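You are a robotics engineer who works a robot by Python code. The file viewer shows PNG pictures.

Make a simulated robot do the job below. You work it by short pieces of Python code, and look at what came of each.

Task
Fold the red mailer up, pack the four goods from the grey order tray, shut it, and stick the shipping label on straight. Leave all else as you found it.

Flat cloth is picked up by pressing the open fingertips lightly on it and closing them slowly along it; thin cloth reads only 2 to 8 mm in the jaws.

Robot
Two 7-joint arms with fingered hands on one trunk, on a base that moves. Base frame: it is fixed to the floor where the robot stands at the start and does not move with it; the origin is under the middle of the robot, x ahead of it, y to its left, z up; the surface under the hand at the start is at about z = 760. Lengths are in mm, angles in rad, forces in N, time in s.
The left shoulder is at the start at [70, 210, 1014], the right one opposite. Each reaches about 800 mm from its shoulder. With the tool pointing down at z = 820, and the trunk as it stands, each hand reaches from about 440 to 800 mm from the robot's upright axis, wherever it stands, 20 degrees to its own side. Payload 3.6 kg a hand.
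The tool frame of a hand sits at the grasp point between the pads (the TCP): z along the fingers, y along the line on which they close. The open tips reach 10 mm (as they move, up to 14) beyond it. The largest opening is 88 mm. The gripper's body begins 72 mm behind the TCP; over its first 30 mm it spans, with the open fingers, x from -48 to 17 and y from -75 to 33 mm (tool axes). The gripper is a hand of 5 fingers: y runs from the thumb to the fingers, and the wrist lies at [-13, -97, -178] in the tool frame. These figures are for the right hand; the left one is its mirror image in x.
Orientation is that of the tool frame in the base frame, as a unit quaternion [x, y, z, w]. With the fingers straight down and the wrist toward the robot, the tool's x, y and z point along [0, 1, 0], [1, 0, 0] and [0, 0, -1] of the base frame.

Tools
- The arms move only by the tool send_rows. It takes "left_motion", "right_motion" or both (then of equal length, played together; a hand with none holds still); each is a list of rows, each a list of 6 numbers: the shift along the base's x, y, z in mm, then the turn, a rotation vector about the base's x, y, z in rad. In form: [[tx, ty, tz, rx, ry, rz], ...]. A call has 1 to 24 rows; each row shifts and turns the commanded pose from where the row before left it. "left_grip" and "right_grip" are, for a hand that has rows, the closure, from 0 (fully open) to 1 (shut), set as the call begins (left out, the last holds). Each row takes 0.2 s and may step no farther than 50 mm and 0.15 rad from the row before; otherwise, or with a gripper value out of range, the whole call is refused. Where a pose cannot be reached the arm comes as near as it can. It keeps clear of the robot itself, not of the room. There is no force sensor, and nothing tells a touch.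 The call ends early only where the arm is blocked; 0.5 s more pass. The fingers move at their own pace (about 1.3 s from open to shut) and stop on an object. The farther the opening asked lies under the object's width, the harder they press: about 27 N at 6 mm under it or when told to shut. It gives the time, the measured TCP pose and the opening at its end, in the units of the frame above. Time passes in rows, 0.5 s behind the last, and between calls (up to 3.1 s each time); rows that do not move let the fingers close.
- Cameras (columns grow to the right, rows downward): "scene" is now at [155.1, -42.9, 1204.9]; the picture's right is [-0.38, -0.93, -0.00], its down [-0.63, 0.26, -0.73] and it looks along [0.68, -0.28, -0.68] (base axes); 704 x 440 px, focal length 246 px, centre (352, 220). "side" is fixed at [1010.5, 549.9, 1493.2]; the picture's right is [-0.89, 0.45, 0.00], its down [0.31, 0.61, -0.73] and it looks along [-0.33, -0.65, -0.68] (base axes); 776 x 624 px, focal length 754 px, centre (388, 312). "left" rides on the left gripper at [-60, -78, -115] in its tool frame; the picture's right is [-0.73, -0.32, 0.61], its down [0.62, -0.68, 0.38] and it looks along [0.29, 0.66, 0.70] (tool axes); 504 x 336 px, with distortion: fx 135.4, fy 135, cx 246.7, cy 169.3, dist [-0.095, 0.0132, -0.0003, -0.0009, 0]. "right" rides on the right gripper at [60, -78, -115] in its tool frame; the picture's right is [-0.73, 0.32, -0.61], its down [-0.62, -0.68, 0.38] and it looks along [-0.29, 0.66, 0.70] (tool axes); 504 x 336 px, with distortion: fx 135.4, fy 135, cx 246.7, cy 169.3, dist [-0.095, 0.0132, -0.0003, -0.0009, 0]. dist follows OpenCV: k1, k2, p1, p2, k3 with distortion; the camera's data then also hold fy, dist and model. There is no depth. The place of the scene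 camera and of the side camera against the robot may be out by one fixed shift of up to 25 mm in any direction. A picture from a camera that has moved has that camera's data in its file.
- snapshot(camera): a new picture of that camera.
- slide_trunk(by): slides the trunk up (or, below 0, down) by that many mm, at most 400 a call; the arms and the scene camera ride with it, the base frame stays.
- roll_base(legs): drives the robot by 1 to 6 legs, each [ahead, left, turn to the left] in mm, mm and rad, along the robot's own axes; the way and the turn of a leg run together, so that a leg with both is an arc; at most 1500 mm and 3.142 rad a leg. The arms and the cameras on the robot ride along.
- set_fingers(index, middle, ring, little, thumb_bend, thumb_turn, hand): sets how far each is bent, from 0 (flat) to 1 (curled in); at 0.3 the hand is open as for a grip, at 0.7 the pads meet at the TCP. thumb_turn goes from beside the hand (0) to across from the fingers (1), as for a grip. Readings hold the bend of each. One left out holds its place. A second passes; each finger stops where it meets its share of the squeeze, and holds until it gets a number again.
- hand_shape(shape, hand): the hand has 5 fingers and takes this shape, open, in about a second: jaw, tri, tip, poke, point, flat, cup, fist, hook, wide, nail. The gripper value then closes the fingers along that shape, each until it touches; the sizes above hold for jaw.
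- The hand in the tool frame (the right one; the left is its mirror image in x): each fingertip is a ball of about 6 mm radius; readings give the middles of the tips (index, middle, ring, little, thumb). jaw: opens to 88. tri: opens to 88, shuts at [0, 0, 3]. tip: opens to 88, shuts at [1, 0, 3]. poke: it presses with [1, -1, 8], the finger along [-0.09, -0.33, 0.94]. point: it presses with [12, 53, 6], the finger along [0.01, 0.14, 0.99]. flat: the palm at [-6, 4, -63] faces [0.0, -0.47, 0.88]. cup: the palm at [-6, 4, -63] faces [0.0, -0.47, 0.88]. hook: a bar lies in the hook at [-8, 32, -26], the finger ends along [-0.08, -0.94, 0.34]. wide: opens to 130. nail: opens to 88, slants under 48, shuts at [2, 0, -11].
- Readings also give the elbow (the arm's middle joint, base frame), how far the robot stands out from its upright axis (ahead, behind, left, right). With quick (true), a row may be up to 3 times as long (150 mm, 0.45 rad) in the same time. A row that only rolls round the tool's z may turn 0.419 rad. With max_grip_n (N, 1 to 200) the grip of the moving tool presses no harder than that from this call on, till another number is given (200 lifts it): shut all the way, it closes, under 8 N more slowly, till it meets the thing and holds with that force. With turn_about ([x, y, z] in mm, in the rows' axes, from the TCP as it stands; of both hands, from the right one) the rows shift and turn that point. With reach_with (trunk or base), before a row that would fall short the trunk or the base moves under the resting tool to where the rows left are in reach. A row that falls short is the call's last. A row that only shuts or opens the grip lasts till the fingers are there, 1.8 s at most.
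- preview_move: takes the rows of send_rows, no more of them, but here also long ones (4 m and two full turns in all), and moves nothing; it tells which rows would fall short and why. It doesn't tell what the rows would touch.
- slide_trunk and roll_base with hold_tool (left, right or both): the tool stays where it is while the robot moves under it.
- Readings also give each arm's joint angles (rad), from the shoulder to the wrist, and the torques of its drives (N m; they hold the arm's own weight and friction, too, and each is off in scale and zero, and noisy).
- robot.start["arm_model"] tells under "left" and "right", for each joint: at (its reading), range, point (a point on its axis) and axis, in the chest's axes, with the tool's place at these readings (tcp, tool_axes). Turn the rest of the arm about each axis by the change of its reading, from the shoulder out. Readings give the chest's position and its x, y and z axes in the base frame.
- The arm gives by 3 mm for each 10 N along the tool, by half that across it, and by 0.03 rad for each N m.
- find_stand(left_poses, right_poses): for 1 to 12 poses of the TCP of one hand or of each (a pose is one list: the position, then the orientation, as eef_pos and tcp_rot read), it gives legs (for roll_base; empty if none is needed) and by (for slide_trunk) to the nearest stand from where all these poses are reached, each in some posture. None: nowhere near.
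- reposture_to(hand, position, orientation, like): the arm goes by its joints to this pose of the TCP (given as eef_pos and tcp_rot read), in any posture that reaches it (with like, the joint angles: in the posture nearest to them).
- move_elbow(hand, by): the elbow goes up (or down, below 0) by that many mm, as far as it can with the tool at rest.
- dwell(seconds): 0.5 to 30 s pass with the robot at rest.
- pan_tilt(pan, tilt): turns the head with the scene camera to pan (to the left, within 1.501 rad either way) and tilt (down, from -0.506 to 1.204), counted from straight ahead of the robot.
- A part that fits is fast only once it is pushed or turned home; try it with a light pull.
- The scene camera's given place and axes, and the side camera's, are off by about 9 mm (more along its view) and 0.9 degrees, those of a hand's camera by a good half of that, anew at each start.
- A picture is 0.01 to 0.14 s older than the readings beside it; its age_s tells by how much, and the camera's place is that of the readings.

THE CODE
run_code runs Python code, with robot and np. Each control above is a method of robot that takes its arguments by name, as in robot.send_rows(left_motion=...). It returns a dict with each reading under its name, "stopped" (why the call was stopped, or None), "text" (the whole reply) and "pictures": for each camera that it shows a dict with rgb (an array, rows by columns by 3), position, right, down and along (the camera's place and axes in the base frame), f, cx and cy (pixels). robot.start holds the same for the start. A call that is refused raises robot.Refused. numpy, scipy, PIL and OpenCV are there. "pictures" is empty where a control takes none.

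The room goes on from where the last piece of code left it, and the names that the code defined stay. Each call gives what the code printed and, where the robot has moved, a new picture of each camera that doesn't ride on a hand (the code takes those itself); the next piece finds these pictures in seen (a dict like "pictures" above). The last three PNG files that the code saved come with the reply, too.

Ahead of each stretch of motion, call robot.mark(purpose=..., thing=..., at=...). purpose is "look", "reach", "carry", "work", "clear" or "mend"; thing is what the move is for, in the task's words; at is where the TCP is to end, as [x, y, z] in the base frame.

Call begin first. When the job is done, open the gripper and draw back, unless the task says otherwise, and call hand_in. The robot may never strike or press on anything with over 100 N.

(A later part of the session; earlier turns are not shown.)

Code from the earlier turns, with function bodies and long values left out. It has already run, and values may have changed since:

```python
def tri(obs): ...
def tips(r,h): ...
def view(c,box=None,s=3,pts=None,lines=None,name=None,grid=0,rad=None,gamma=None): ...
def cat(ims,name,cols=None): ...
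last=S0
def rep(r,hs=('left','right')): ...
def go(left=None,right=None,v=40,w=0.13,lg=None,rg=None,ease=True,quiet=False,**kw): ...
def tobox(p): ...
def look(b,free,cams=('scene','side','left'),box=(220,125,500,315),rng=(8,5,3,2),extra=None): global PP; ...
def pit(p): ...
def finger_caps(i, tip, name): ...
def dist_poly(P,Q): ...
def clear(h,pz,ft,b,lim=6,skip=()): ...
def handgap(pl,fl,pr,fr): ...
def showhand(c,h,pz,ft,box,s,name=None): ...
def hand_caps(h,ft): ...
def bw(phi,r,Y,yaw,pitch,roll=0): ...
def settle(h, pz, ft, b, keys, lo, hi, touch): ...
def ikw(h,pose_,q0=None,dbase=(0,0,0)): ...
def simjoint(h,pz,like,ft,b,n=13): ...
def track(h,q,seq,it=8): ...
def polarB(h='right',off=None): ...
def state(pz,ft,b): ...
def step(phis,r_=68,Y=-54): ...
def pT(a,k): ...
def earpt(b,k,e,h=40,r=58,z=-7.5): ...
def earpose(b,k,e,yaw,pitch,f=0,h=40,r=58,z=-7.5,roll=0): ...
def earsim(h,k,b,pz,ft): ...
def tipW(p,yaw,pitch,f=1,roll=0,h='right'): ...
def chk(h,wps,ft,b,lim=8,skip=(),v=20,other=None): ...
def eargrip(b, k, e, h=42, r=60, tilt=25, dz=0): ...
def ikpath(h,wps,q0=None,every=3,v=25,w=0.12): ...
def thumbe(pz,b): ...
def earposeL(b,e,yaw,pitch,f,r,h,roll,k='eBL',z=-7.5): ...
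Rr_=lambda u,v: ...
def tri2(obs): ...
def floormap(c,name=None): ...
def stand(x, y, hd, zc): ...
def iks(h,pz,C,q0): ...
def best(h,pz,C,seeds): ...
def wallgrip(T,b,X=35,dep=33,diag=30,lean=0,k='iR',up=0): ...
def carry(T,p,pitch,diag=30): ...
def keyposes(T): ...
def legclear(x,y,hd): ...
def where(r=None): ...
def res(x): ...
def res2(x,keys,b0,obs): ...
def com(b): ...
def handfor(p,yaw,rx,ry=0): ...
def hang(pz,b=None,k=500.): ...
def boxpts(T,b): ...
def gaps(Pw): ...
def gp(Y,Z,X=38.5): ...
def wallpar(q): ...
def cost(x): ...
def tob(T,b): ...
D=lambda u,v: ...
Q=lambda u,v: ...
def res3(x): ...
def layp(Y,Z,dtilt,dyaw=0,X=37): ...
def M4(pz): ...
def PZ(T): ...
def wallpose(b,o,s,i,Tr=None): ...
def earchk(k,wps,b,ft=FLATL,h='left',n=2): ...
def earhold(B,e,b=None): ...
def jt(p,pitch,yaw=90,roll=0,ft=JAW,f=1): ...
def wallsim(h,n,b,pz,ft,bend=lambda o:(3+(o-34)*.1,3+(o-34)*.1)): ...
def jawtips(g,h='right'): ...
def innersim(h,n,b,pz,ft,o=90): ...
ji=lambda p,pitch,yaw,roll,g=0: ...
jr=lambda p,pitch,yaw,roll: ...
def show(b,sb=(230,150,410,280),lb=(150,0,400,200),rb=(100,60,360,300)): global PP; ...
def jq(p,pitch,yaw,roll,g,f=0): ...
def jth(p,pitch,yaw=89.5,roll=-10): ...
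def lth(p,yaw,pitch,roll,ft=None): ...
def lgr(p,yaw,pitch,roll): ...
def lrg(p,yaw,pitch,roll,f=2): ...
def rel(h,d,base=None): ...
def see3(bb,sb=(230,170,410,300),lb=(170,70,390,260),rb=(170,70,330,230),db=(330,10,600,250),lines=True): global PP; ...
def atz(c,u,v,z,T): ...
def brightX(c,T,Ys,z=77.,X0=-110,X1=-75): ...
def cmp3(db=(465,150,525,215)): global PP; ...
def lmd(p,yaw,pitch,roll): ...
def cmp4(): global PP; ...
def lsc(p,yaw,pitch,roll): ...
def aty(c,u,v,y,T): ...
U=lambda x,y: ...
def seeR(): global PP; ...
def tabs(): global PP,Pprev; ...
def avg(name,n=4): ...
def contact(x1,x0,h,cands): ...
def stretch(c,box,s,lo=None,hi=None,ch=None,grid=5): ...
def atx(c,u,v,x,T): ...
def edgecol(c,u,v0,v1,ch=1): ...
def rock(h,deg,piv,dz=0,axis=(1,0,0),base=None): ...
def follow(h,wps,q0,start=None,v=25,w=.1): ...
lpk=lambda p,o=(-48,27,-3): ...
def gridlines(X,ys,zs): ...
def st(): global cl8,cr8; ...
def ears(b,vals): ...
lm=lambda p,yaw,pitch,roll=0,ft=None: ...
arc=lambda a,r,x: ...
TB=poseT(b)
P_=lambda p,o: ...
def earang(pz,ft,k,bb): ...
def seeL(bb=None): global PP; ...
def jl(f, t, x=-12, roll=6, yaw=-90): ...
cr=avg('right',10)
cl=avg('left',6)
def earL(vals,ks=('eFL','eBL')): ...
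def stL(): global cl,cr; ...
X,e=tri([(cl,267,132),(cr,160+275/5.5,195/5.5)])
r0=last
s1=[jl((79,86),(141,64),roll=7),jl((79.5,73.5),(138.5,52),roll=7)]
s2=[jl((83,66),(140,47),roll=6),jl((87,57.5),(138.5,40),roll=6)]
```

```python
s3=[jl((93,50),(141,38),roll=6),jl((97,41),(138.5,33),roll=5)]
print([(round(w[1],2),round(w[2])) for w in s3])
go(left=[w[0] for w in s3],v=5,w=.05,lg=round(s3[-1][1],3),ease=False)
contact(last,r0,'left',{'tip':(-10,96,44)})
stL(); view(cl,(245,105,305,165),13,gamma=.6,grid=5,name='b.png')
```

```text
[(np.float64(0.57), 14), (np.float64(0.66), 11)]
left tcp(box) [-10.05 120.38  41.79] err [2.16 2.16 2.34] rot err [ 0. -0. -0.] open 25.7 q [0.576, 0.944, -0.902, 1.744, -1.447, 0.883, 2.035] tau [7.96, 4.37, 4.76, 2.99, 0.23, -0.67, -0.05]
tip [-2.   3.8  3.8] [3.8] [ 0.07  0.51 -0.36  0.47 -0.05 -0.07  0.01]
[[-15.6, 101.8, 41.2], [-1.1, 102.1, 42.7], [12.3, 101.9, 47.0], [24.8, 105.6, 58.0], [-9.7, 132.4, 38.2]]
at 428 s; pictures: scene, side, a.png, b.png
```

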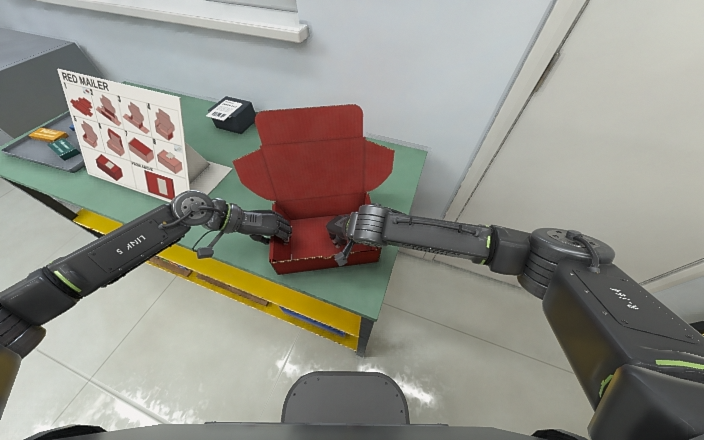

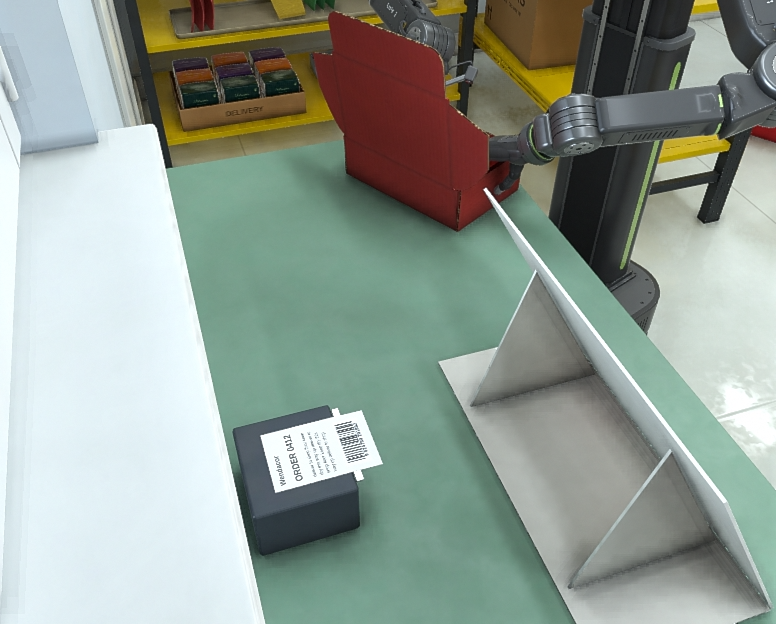

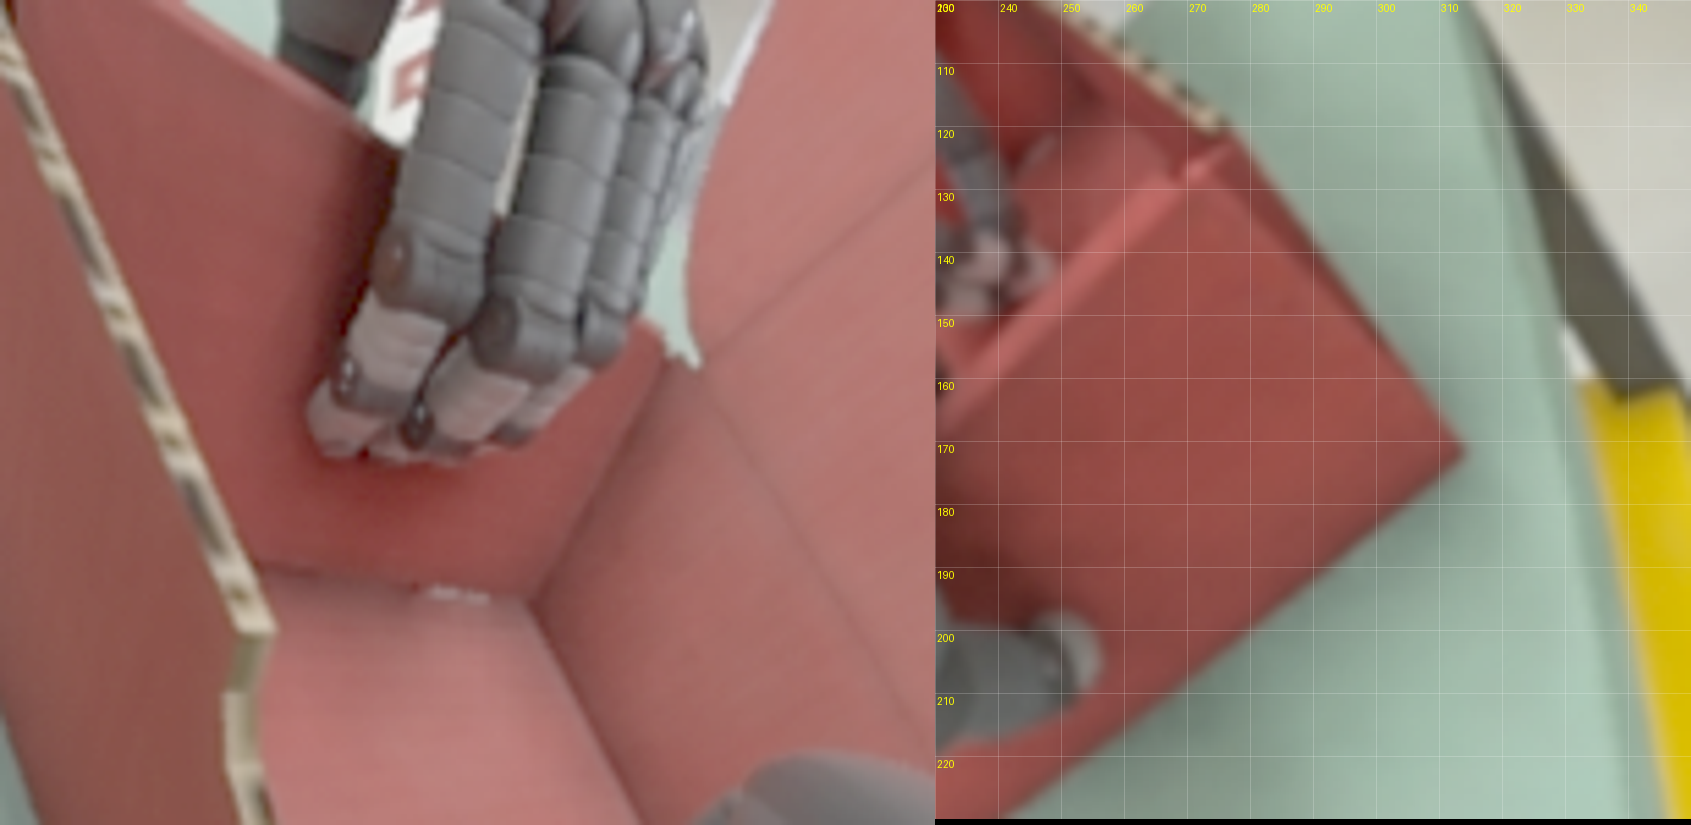

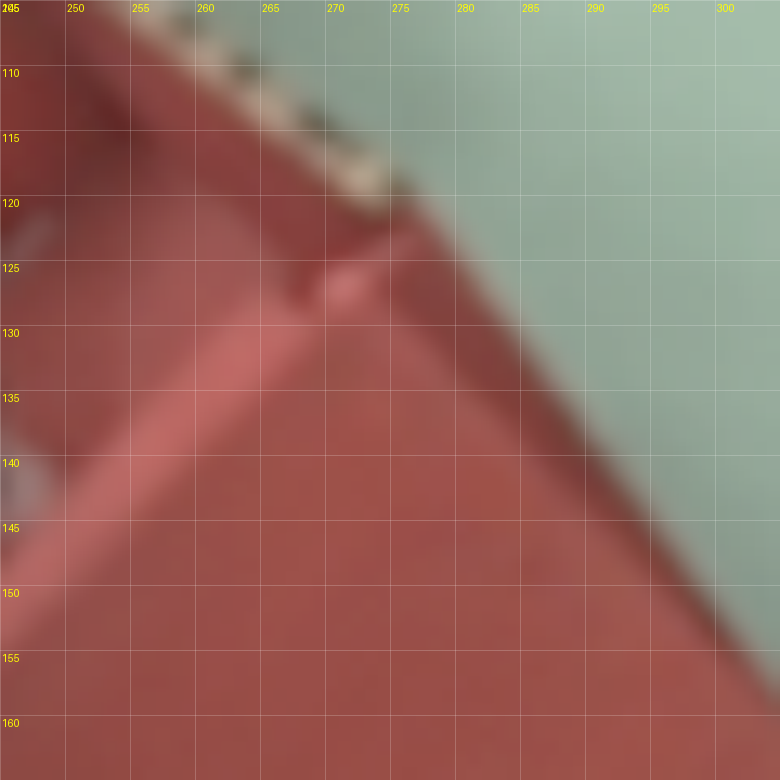

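```python
tgt=P_((-13,122,35),(-90,4,5))
robot.mark(purpose='work',thing='left inner wall (press it out against the ears)',at=list(map(float,tgt[0])))
go(left=[tgt],v=2.5,w=.04,lg=1.0,ease=False,max_grip_n=25)
print(last['left_fingertips'])
contact(last,r0,'left',{'tip':(-10,120,35)})
stL(); view(cl,(235,100,295,160),13,gamma=.6,grid=5,name='b.png')
```

```text
left tcp(box) [-11.59 119.02  38.89] err [ 1.41 -2.98  3.89] rot err [-0.01 -0.01 -0.01] open 19.6 q [0.635, 0.937, -0.958, 1.78, -1.597, 0.927, 2.189] tau [5.28, 5.73, 2.32, 0.67, -0.23, 0.75, -0.04]
[[-5.0, 15.7, 2.9], [9.9, 16.2, 1.3], [22.6, 16.2, -0.9], [35.9, 12.9, -9.4], [-0.5, -11.9, 1.2]]
tip [ 0.9 -1.2  9.1] [4.] [ 0.75 -0.4  -0.28 -0.19 -0.04  0.07  0.02]
[[-16.5, 103.2, 36.7], [-1.8, 102.7, 39.7], [10.6, 102.8, 43.1], [23.1, 106.7, 52.5], [-11.8, 130.8, 36.7]]
at 429 s; pictures: scene, side, a.png, b.png
```

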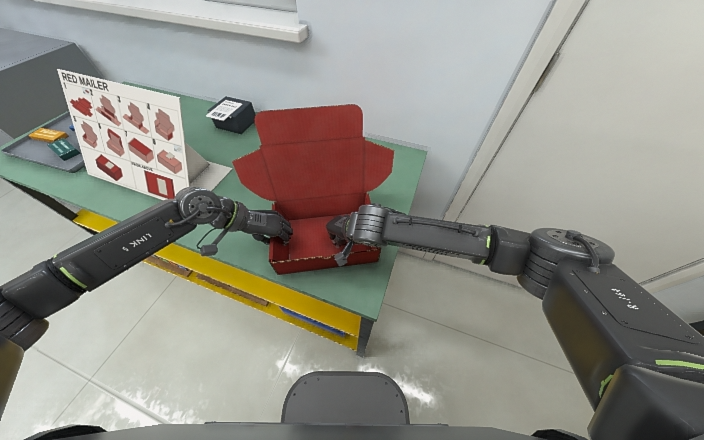

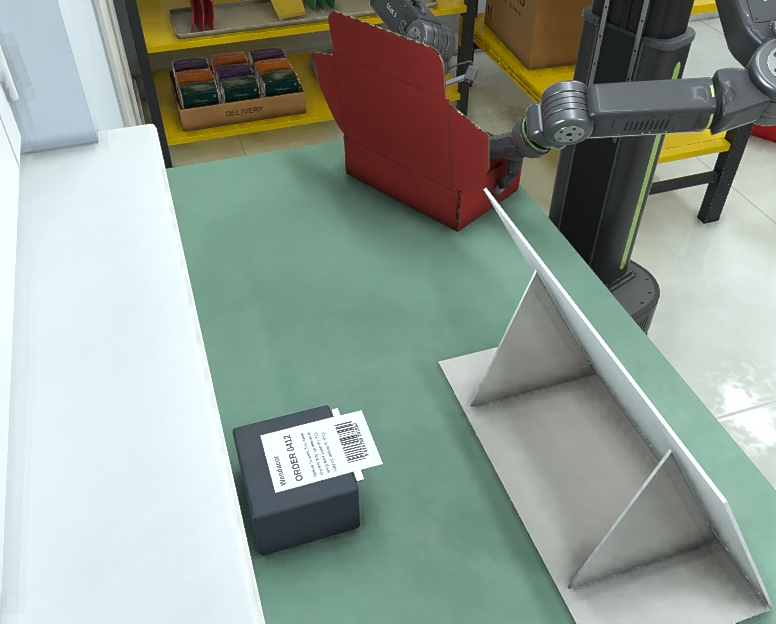

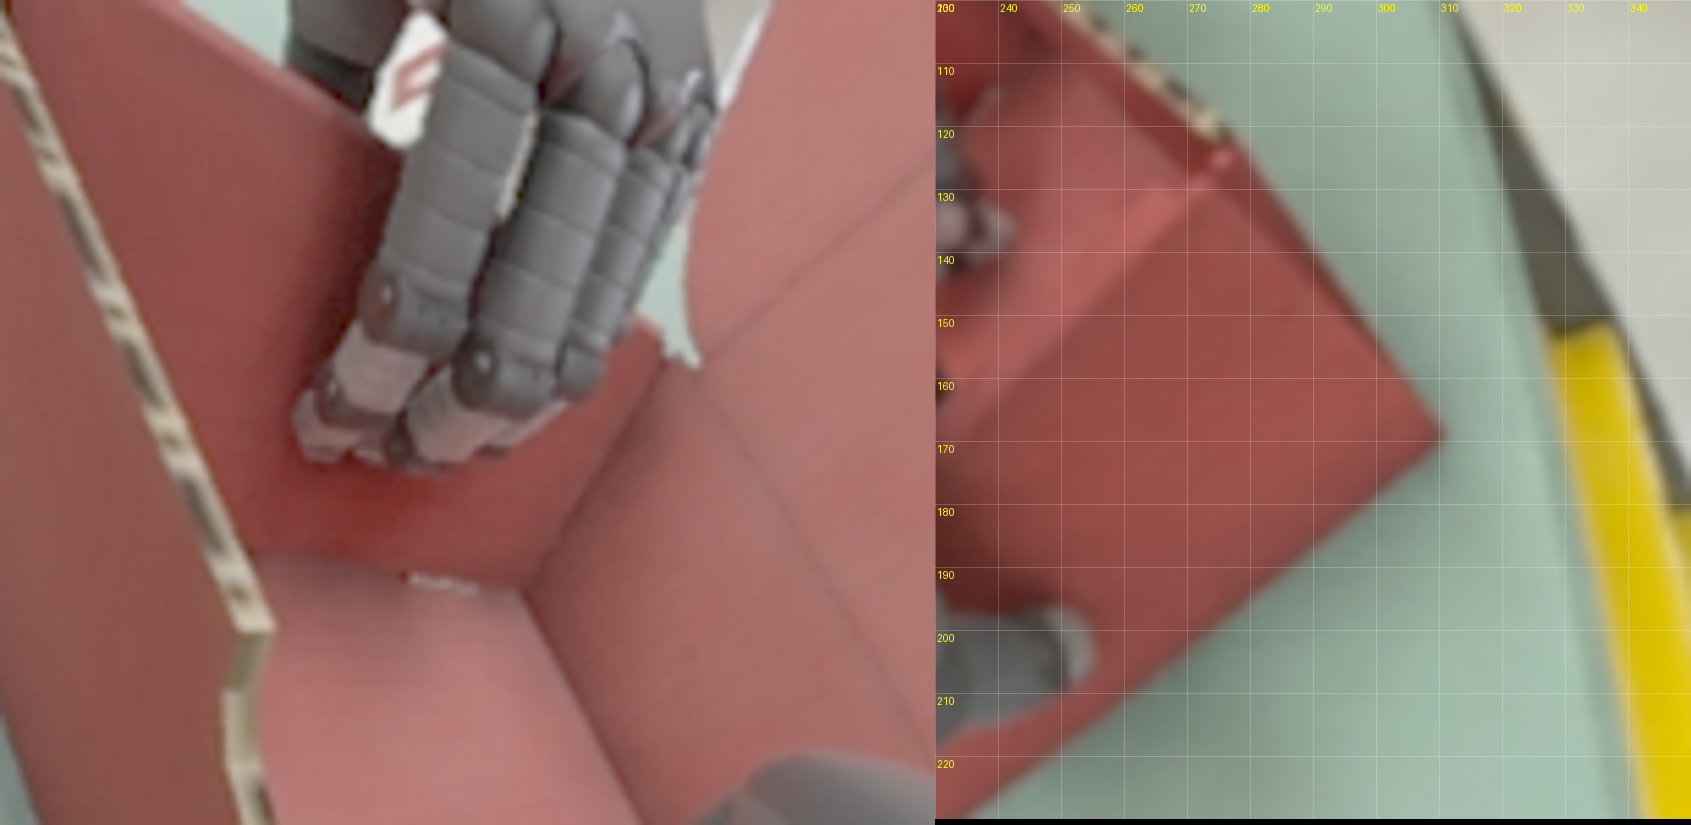

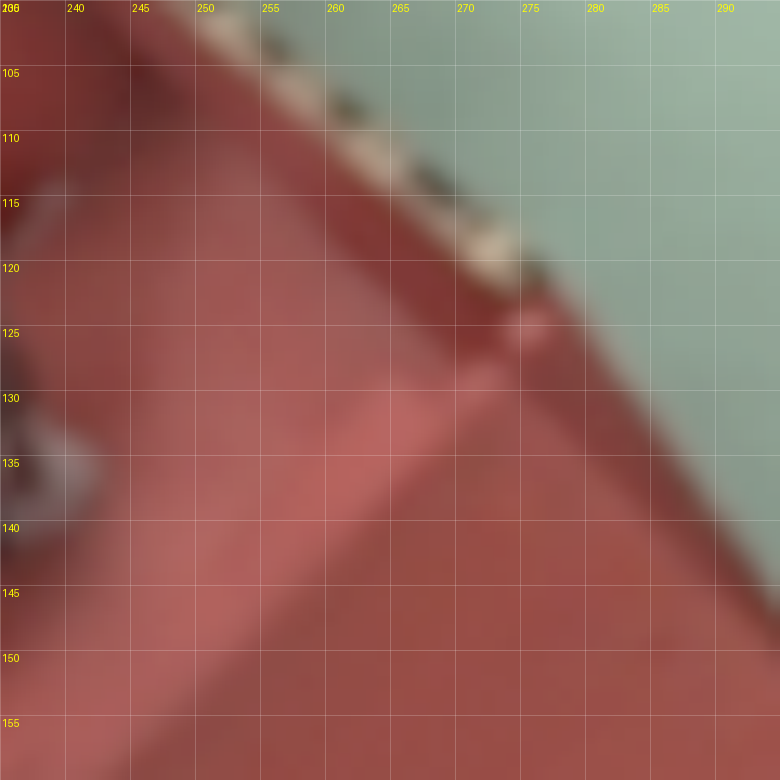

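```python
tgt=P_((-13,125,41),(-90,4,5))
go(left=[tgt],v=2,w=.04,ease=False)
print(last['left_fingertips'])
contact(last,r0,'left',{'tip':(-10,120,35)})
stL(); view(cl,(235,100,295,160),13,gamma=.6,grid=5,name='b.png')
```

```text
left tcp(box) [-10.95 121.13  41.09] err [ 2.05 -3.87  0.09] rot err [ 0. -0. -0.] open 17.1 q [0.637, 0.946, -0.956, 1.791, -1.599, 0.929, 2.197] tau [8.99, 8.75, 6.33, 2.17, 0.0, 0.37, 0.11]
[[-5.0, 15.7, 2.9], [8.8, 15.6, 3.3], [23.2, 15.4, -0.2], [35.5, 13.2, -11.2], [0.1, -9.3, 1.1]]
tip [ 1.4 -6.4 -3.4] [6.9] [ 0.05  0.37 -0.26  0.26 -0.12 -0.09  0.14]
[[-15.8, 105.3, 38.9], [-2.0, 105.3, 39.7], [12.0, 105.7, 44.5], [23.3, 108.7, 56.4], [-10.7, 130.3, 39.4]]
at 431 s; pictures: scene, side, a.png, b.png
```

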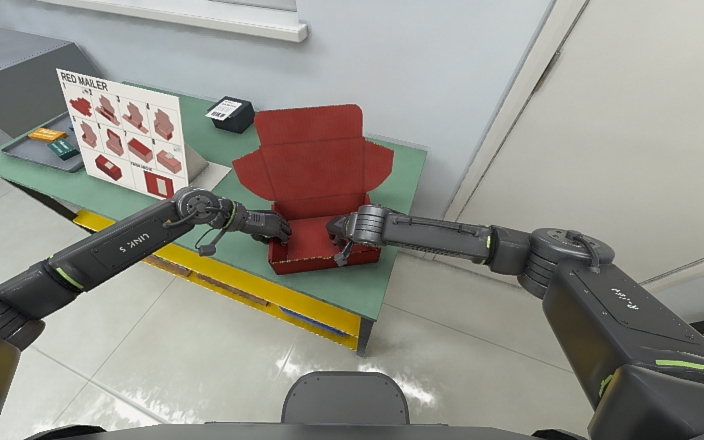

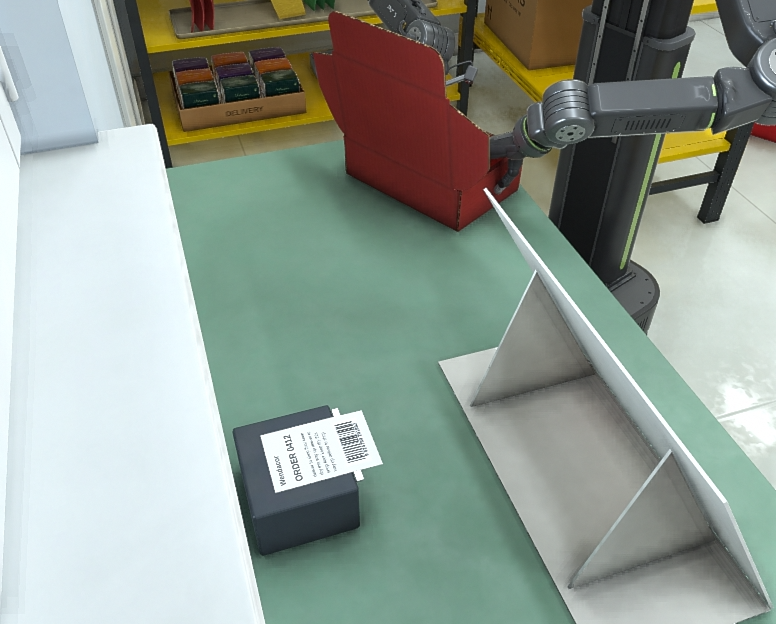

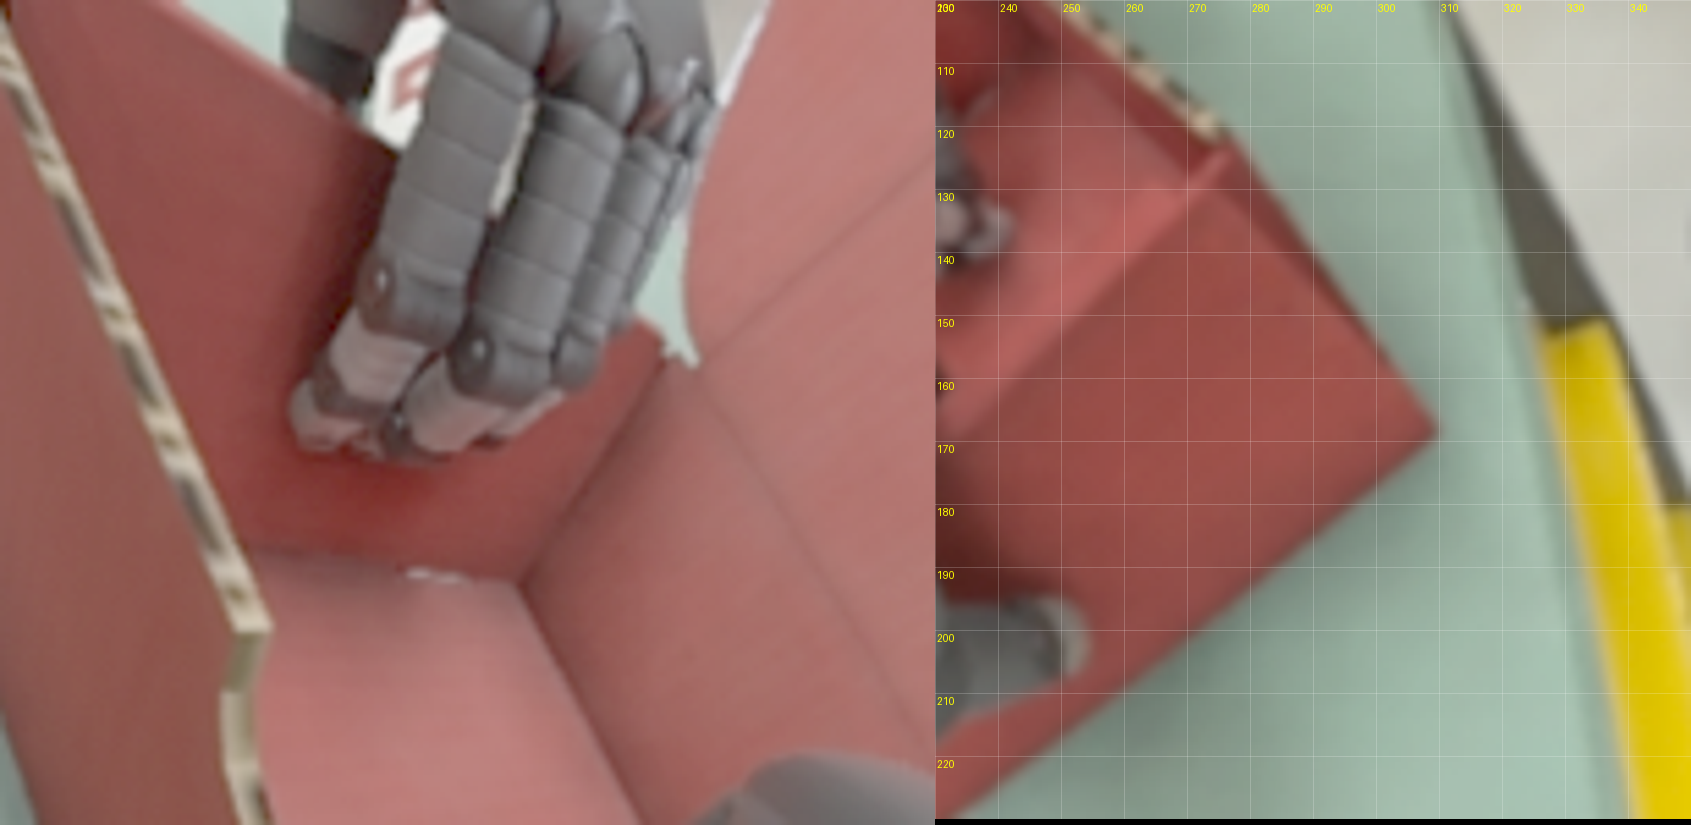

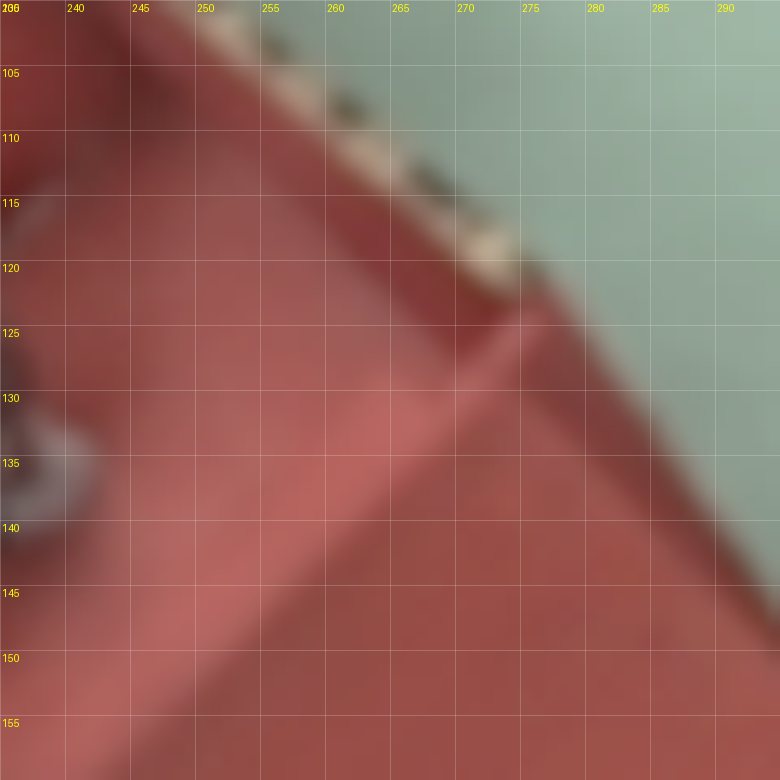

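```python
tgt=P_((-13,132,41.5),(-90,4,5))
go(left=[tgt],v=2,w=.04,ease=False)
print(last['left_fingertips'])
contact(last,r0,'left',{'tip':(-10,120,35)})
stL(); view(cl,(235,100,295,160),13,gamma=.6,grid=5,name='b.png'); rep(last,['right'])
```

```text
left tcp(box) [-11.7  128.92  40.99] err [ 1.3  -3.08 -0.51] rot err [ 0. -0. -0.] open 16.2 q [0.627, 0.963, -0.949, 1.792, -1.581, 0.927, 2.178] tau [9.69, 11.23, 7.13, 0.16, -0.65, 0.52, -0.05]
[[-6.4, 15.9, 3.6], [8.1, 15.8, 2.8], [23.2, 15.4, -0.2], [34.1, 14.2, -10.5], [-1.2, -7.3, 1.6]]
tip [ -0.6 -11.1  -3.6] [2.5] [ 0.17  0.26 -0.26 -0.04  0.   -0.05  0.08]
[[-17.9, 112.8, 38.0], [-3.5, 112.9, 40.0], [11.3, 113.5, 44.3], [21.2, 115.4, 55.4], [-12.7, 136.1, 38.8]]
right tcp(box) [-20.29 -30.71  11.19] err [-0.67  3.88  7.69] rot err [ 0. -0. -0.] open 0.0 q [0.967, 0.485, -1.518, 1.761, 0.586, -0.92, 0.723] tau [5.11, 6.85, -0.88, -2.06, 0.08, -1.91, -0.19]
at 432 s; pictures: scene, side, a.png, b.png
```

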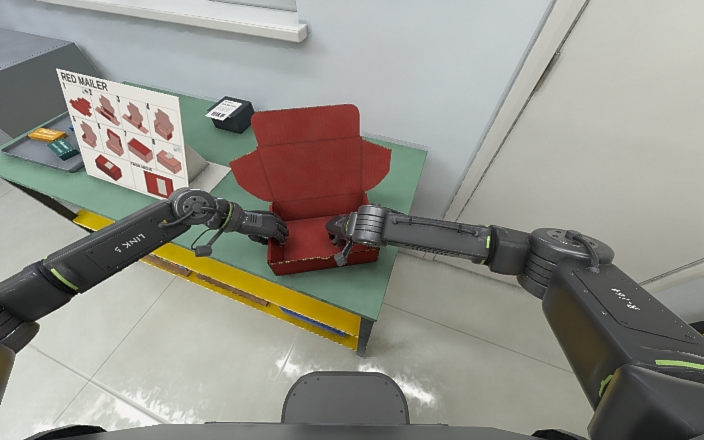

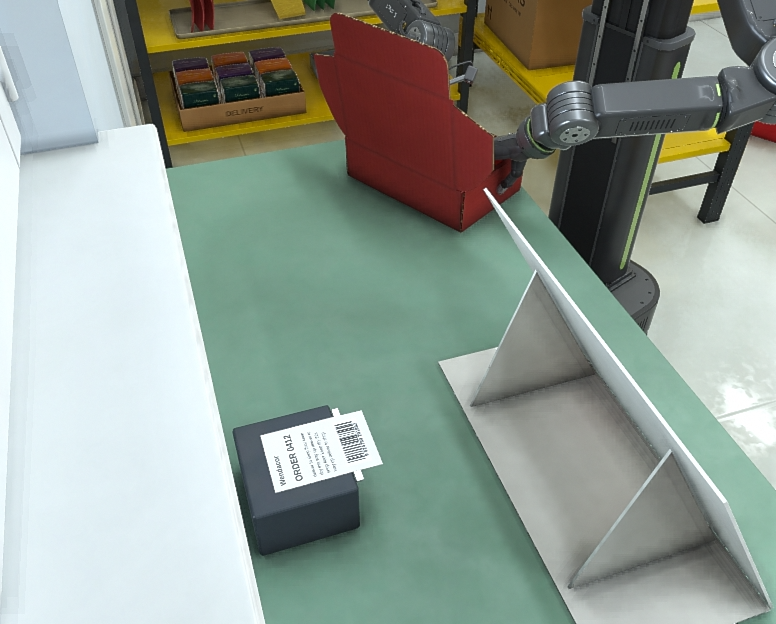

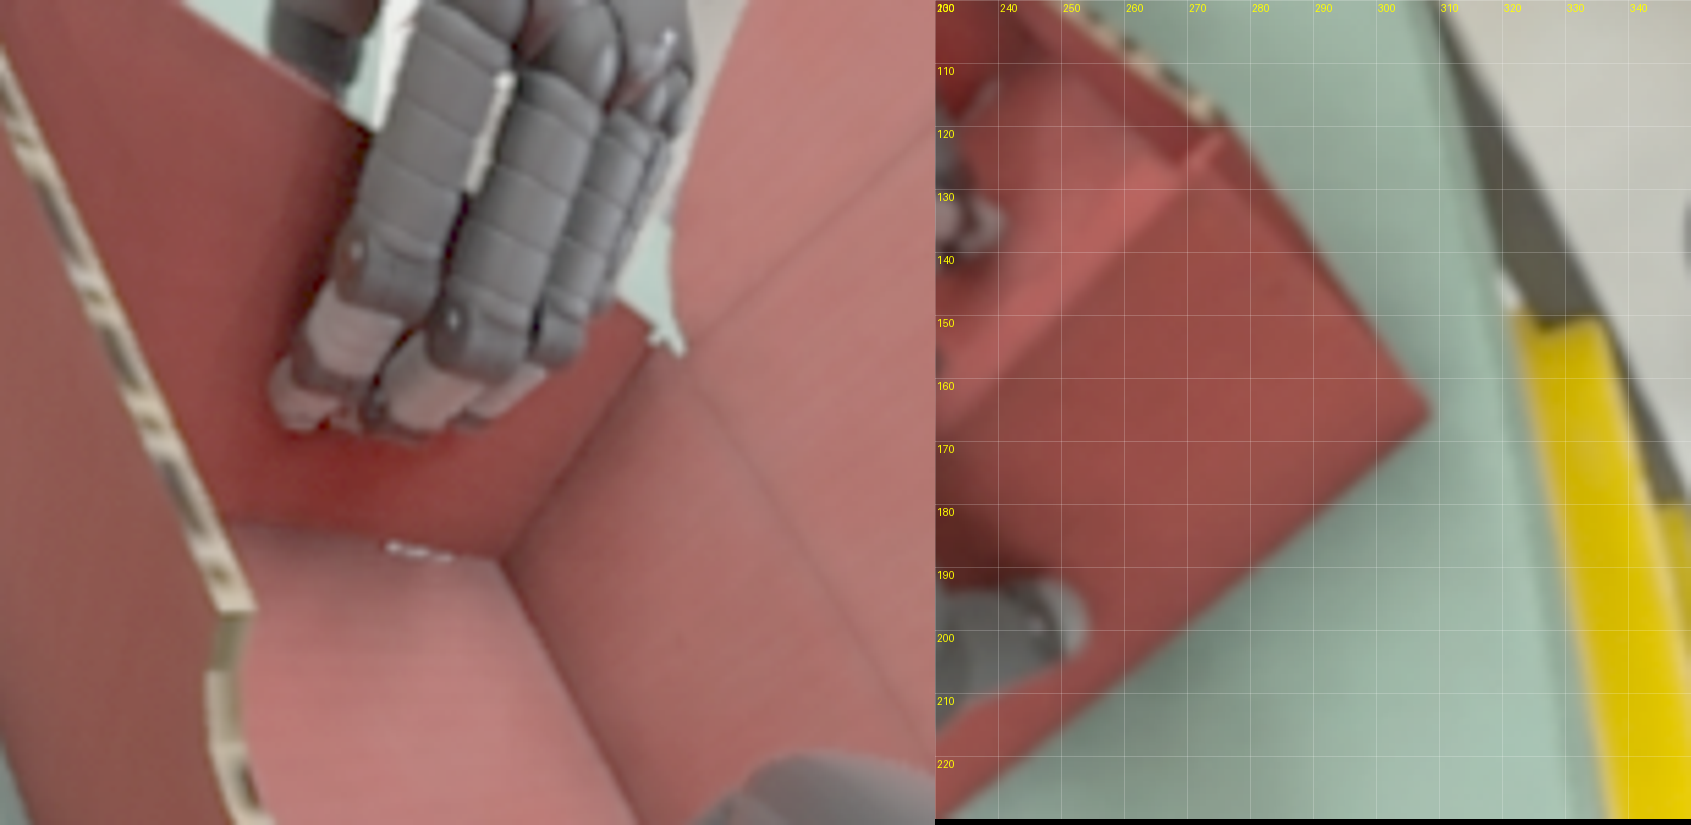

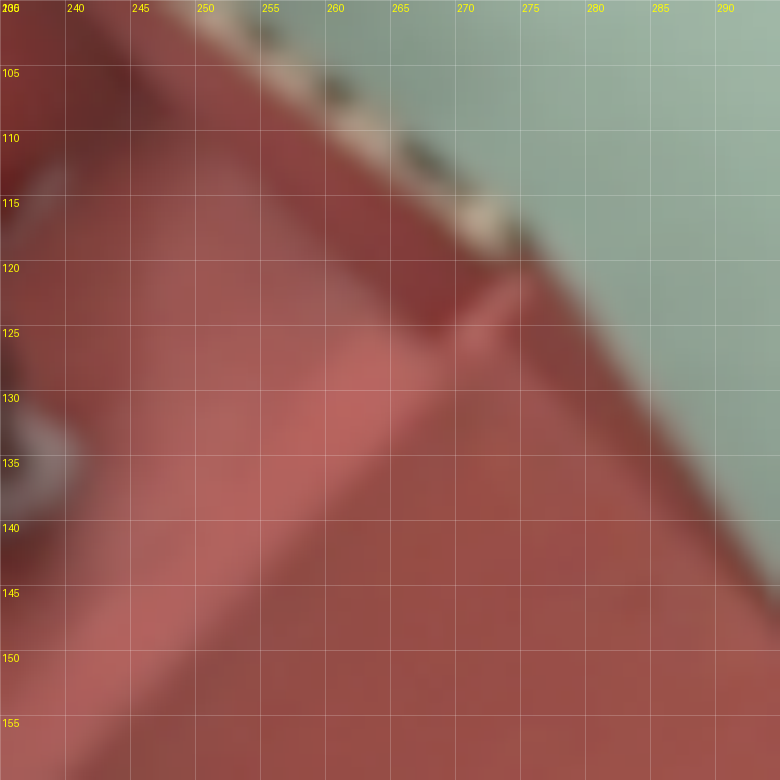

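```python
tgt=rock('left',-14,(-12,133,39),dz=0.5)
go(left=[tgt],v=3,w=.04,ease=False)
print(last['left_fingertips'])
contact(last,r0,'left',{'tip':(-10,120,35)})
stL(); view(cl,(235,90,295,150),13,gamma=.6,grid=5,name='b.png')
```

```text
left tcp(box) [-11.29 130.69  40.09] err [ 1.71 -1.95 -2.08] rot err [ 0.02  0.01 -0.01] open 9.6 q [0.49, 0.97, -0.829, 1.703, -1.262, 0.862, 1.847] tau [10.63, 11.22, 7.9, 1.06, -0.08, -0.52, -0.02]
[[-5.3, 10.8, 3.0], [10.0, 11.3, 2.9], [22.6, 12.9, 0.3], [34.7, 14.9, -10.0], [-0.4, -5.3, 1.5]]
tip [ -1.5 -10.1  -5.3] [12.] [ 0.06  0.96 -0.74  0.38  0.06 -0.17  0.1 ]
[[-16.5, 119.4, 39.9], [-1.2, 119.1, 41.5], [11.1, 118.5, 45.5], [22.2, 119.7, 56.9], [-11.5, 135.3, 37.1]]
at 435 s; pictures: scene, side, a.png, b.png
```

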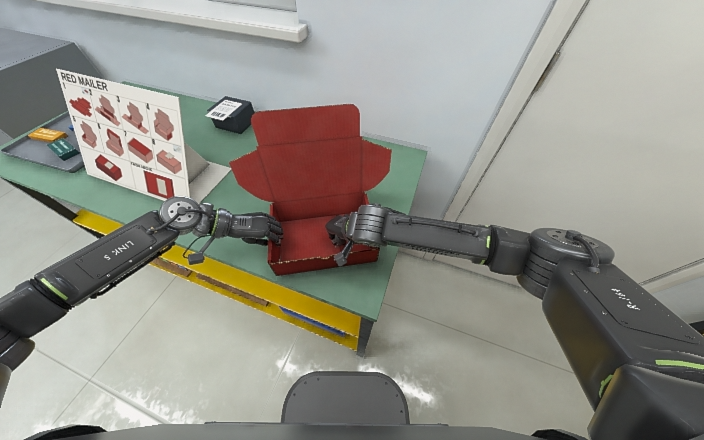

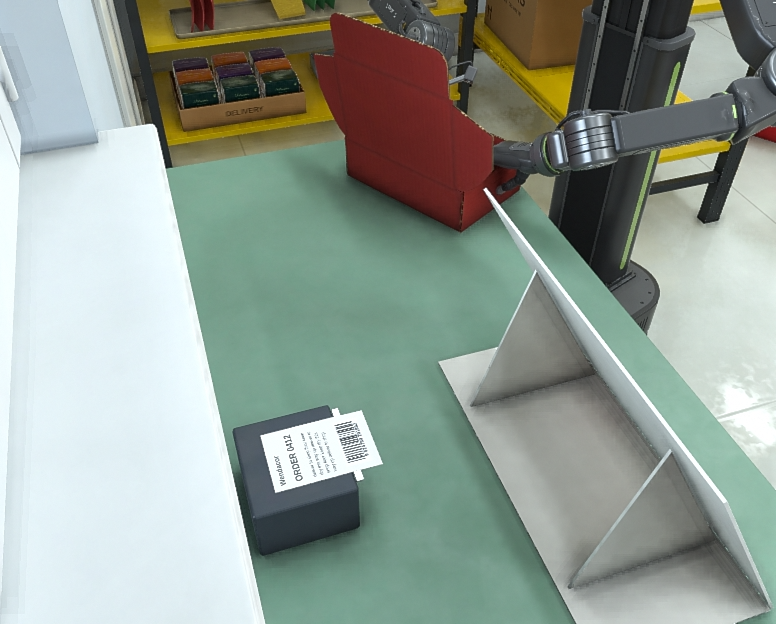

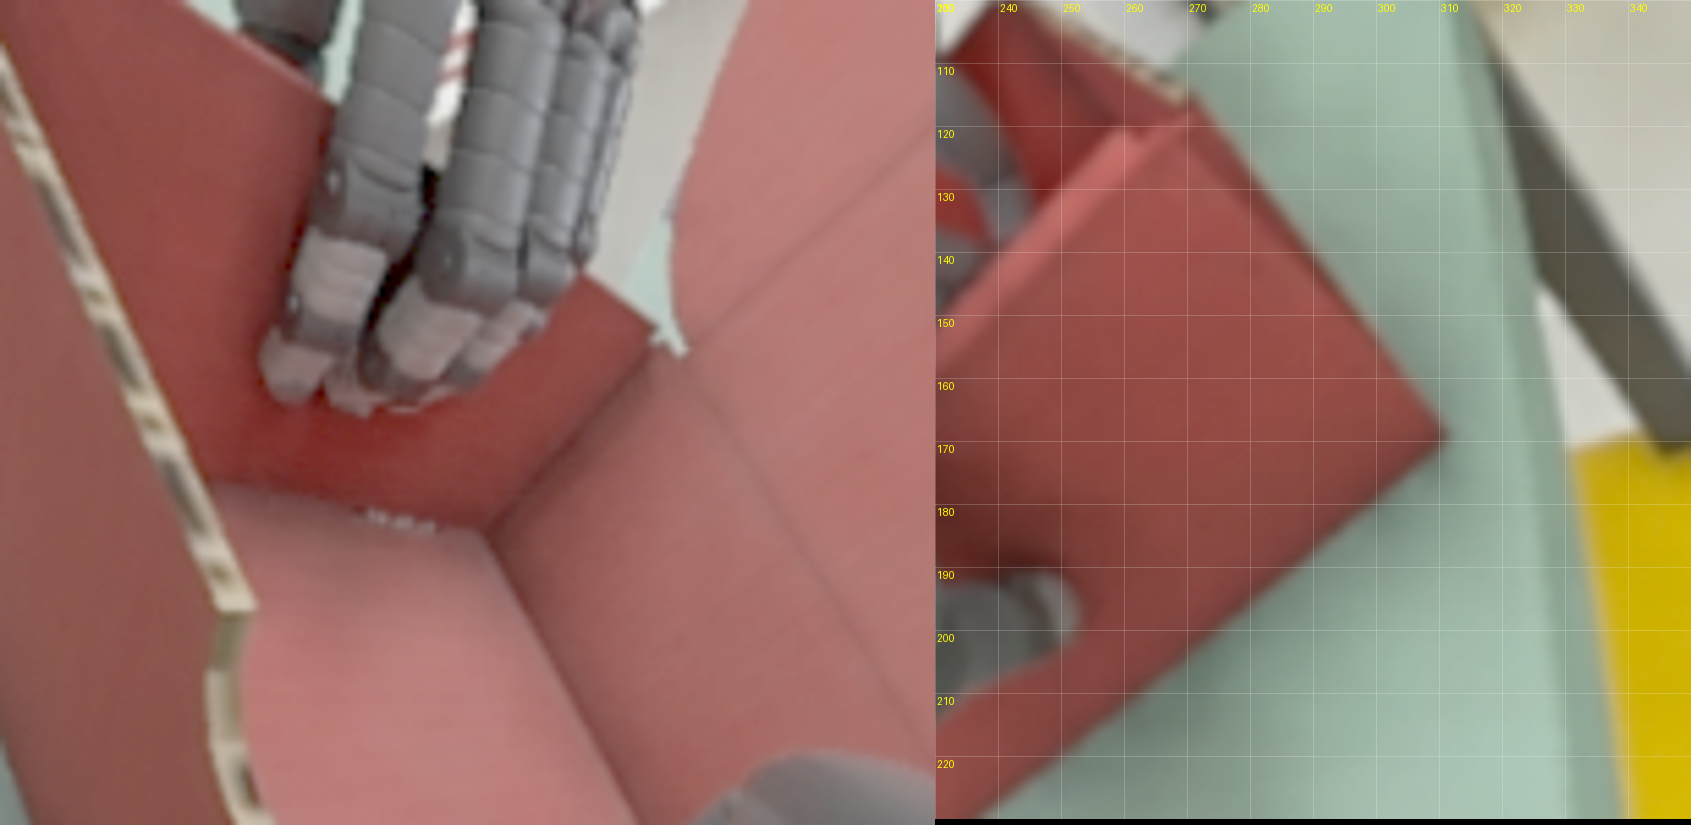

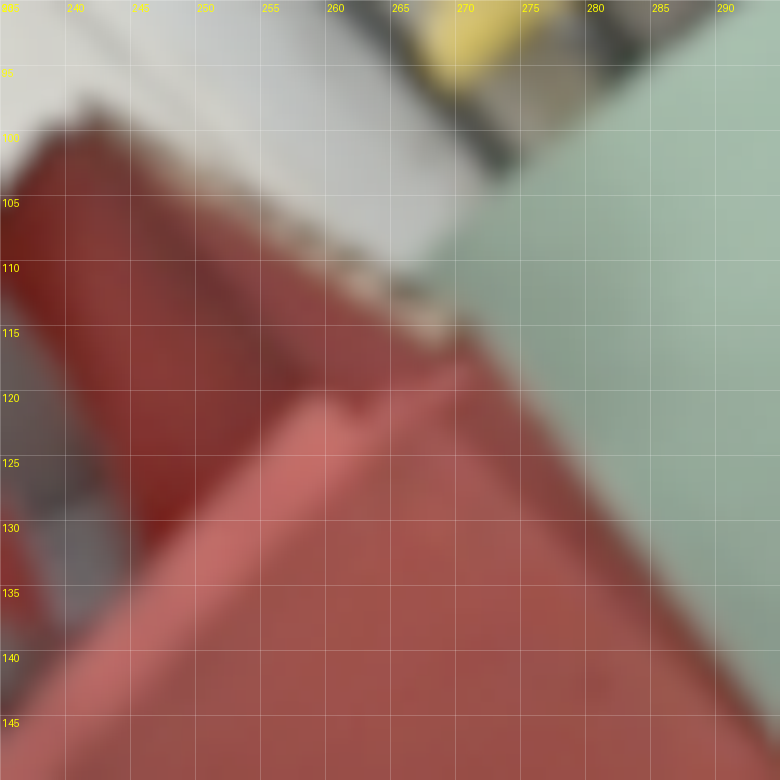

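```python
crA,clA=cr,cl
tgt=rock('left',17,(-12,135,38),dz=-3.5,base=rel('left',(0,-2.5,0)))
robot.mark(purpose='work',thing='left inner wall (press the tabs home)',at=list(map(float,tgt[0])))
go(left=[tgt],v=3,w=.05,ease=False)
print(last['left_fingertips'])
contact(last,r0,'left',{'tip':(-10,120,35)})
stL(); cr=avg('right',12)
cat([view(crA,(195,70,275,110),11,gamma=.5),view(cr,(195,70,275,110),11,gamma=.5),view(crA,(190,0,290,70),8.8,gamma=.5),view(cr,(190,0,290,70),8.8,gamma=.5)],'b.png',cols=2)
```

```text
left tcp(box) [-12.08 129.05  39.59] err [ 0.92 -0.07  2.53] rot err [ 0. -0. -0.] open 9.7 q [0.663, 0.949, -0.981, 1.799, -1.646, 0.96, 2.241] tau [8.11, 4.6, 4.31, 1.57, -0.21, -0.14, -0.04]
[[-6.3, 10.1, 1.5], [9.2, 10.1, 2.1], [23.2, 10.3, -1.5], [34.7, 10.9, -10.6], [-1.3, -6.2, 0.7]]
tip [-1.9  0.9  5.5] [9.2] [ 1.02 -0.62 -0.36  0.01 -0.16  0.1   0.07]
[[-18.3, 119.0, 37.7], [-2.8, 118.8, 38.5], [10.8, 118.6, 43.4], [21.4, 118.1, 53.5], [-13.3, 135.3, 38.7]]
at 437 s; pictures: scene, side, a.png, b.png
```

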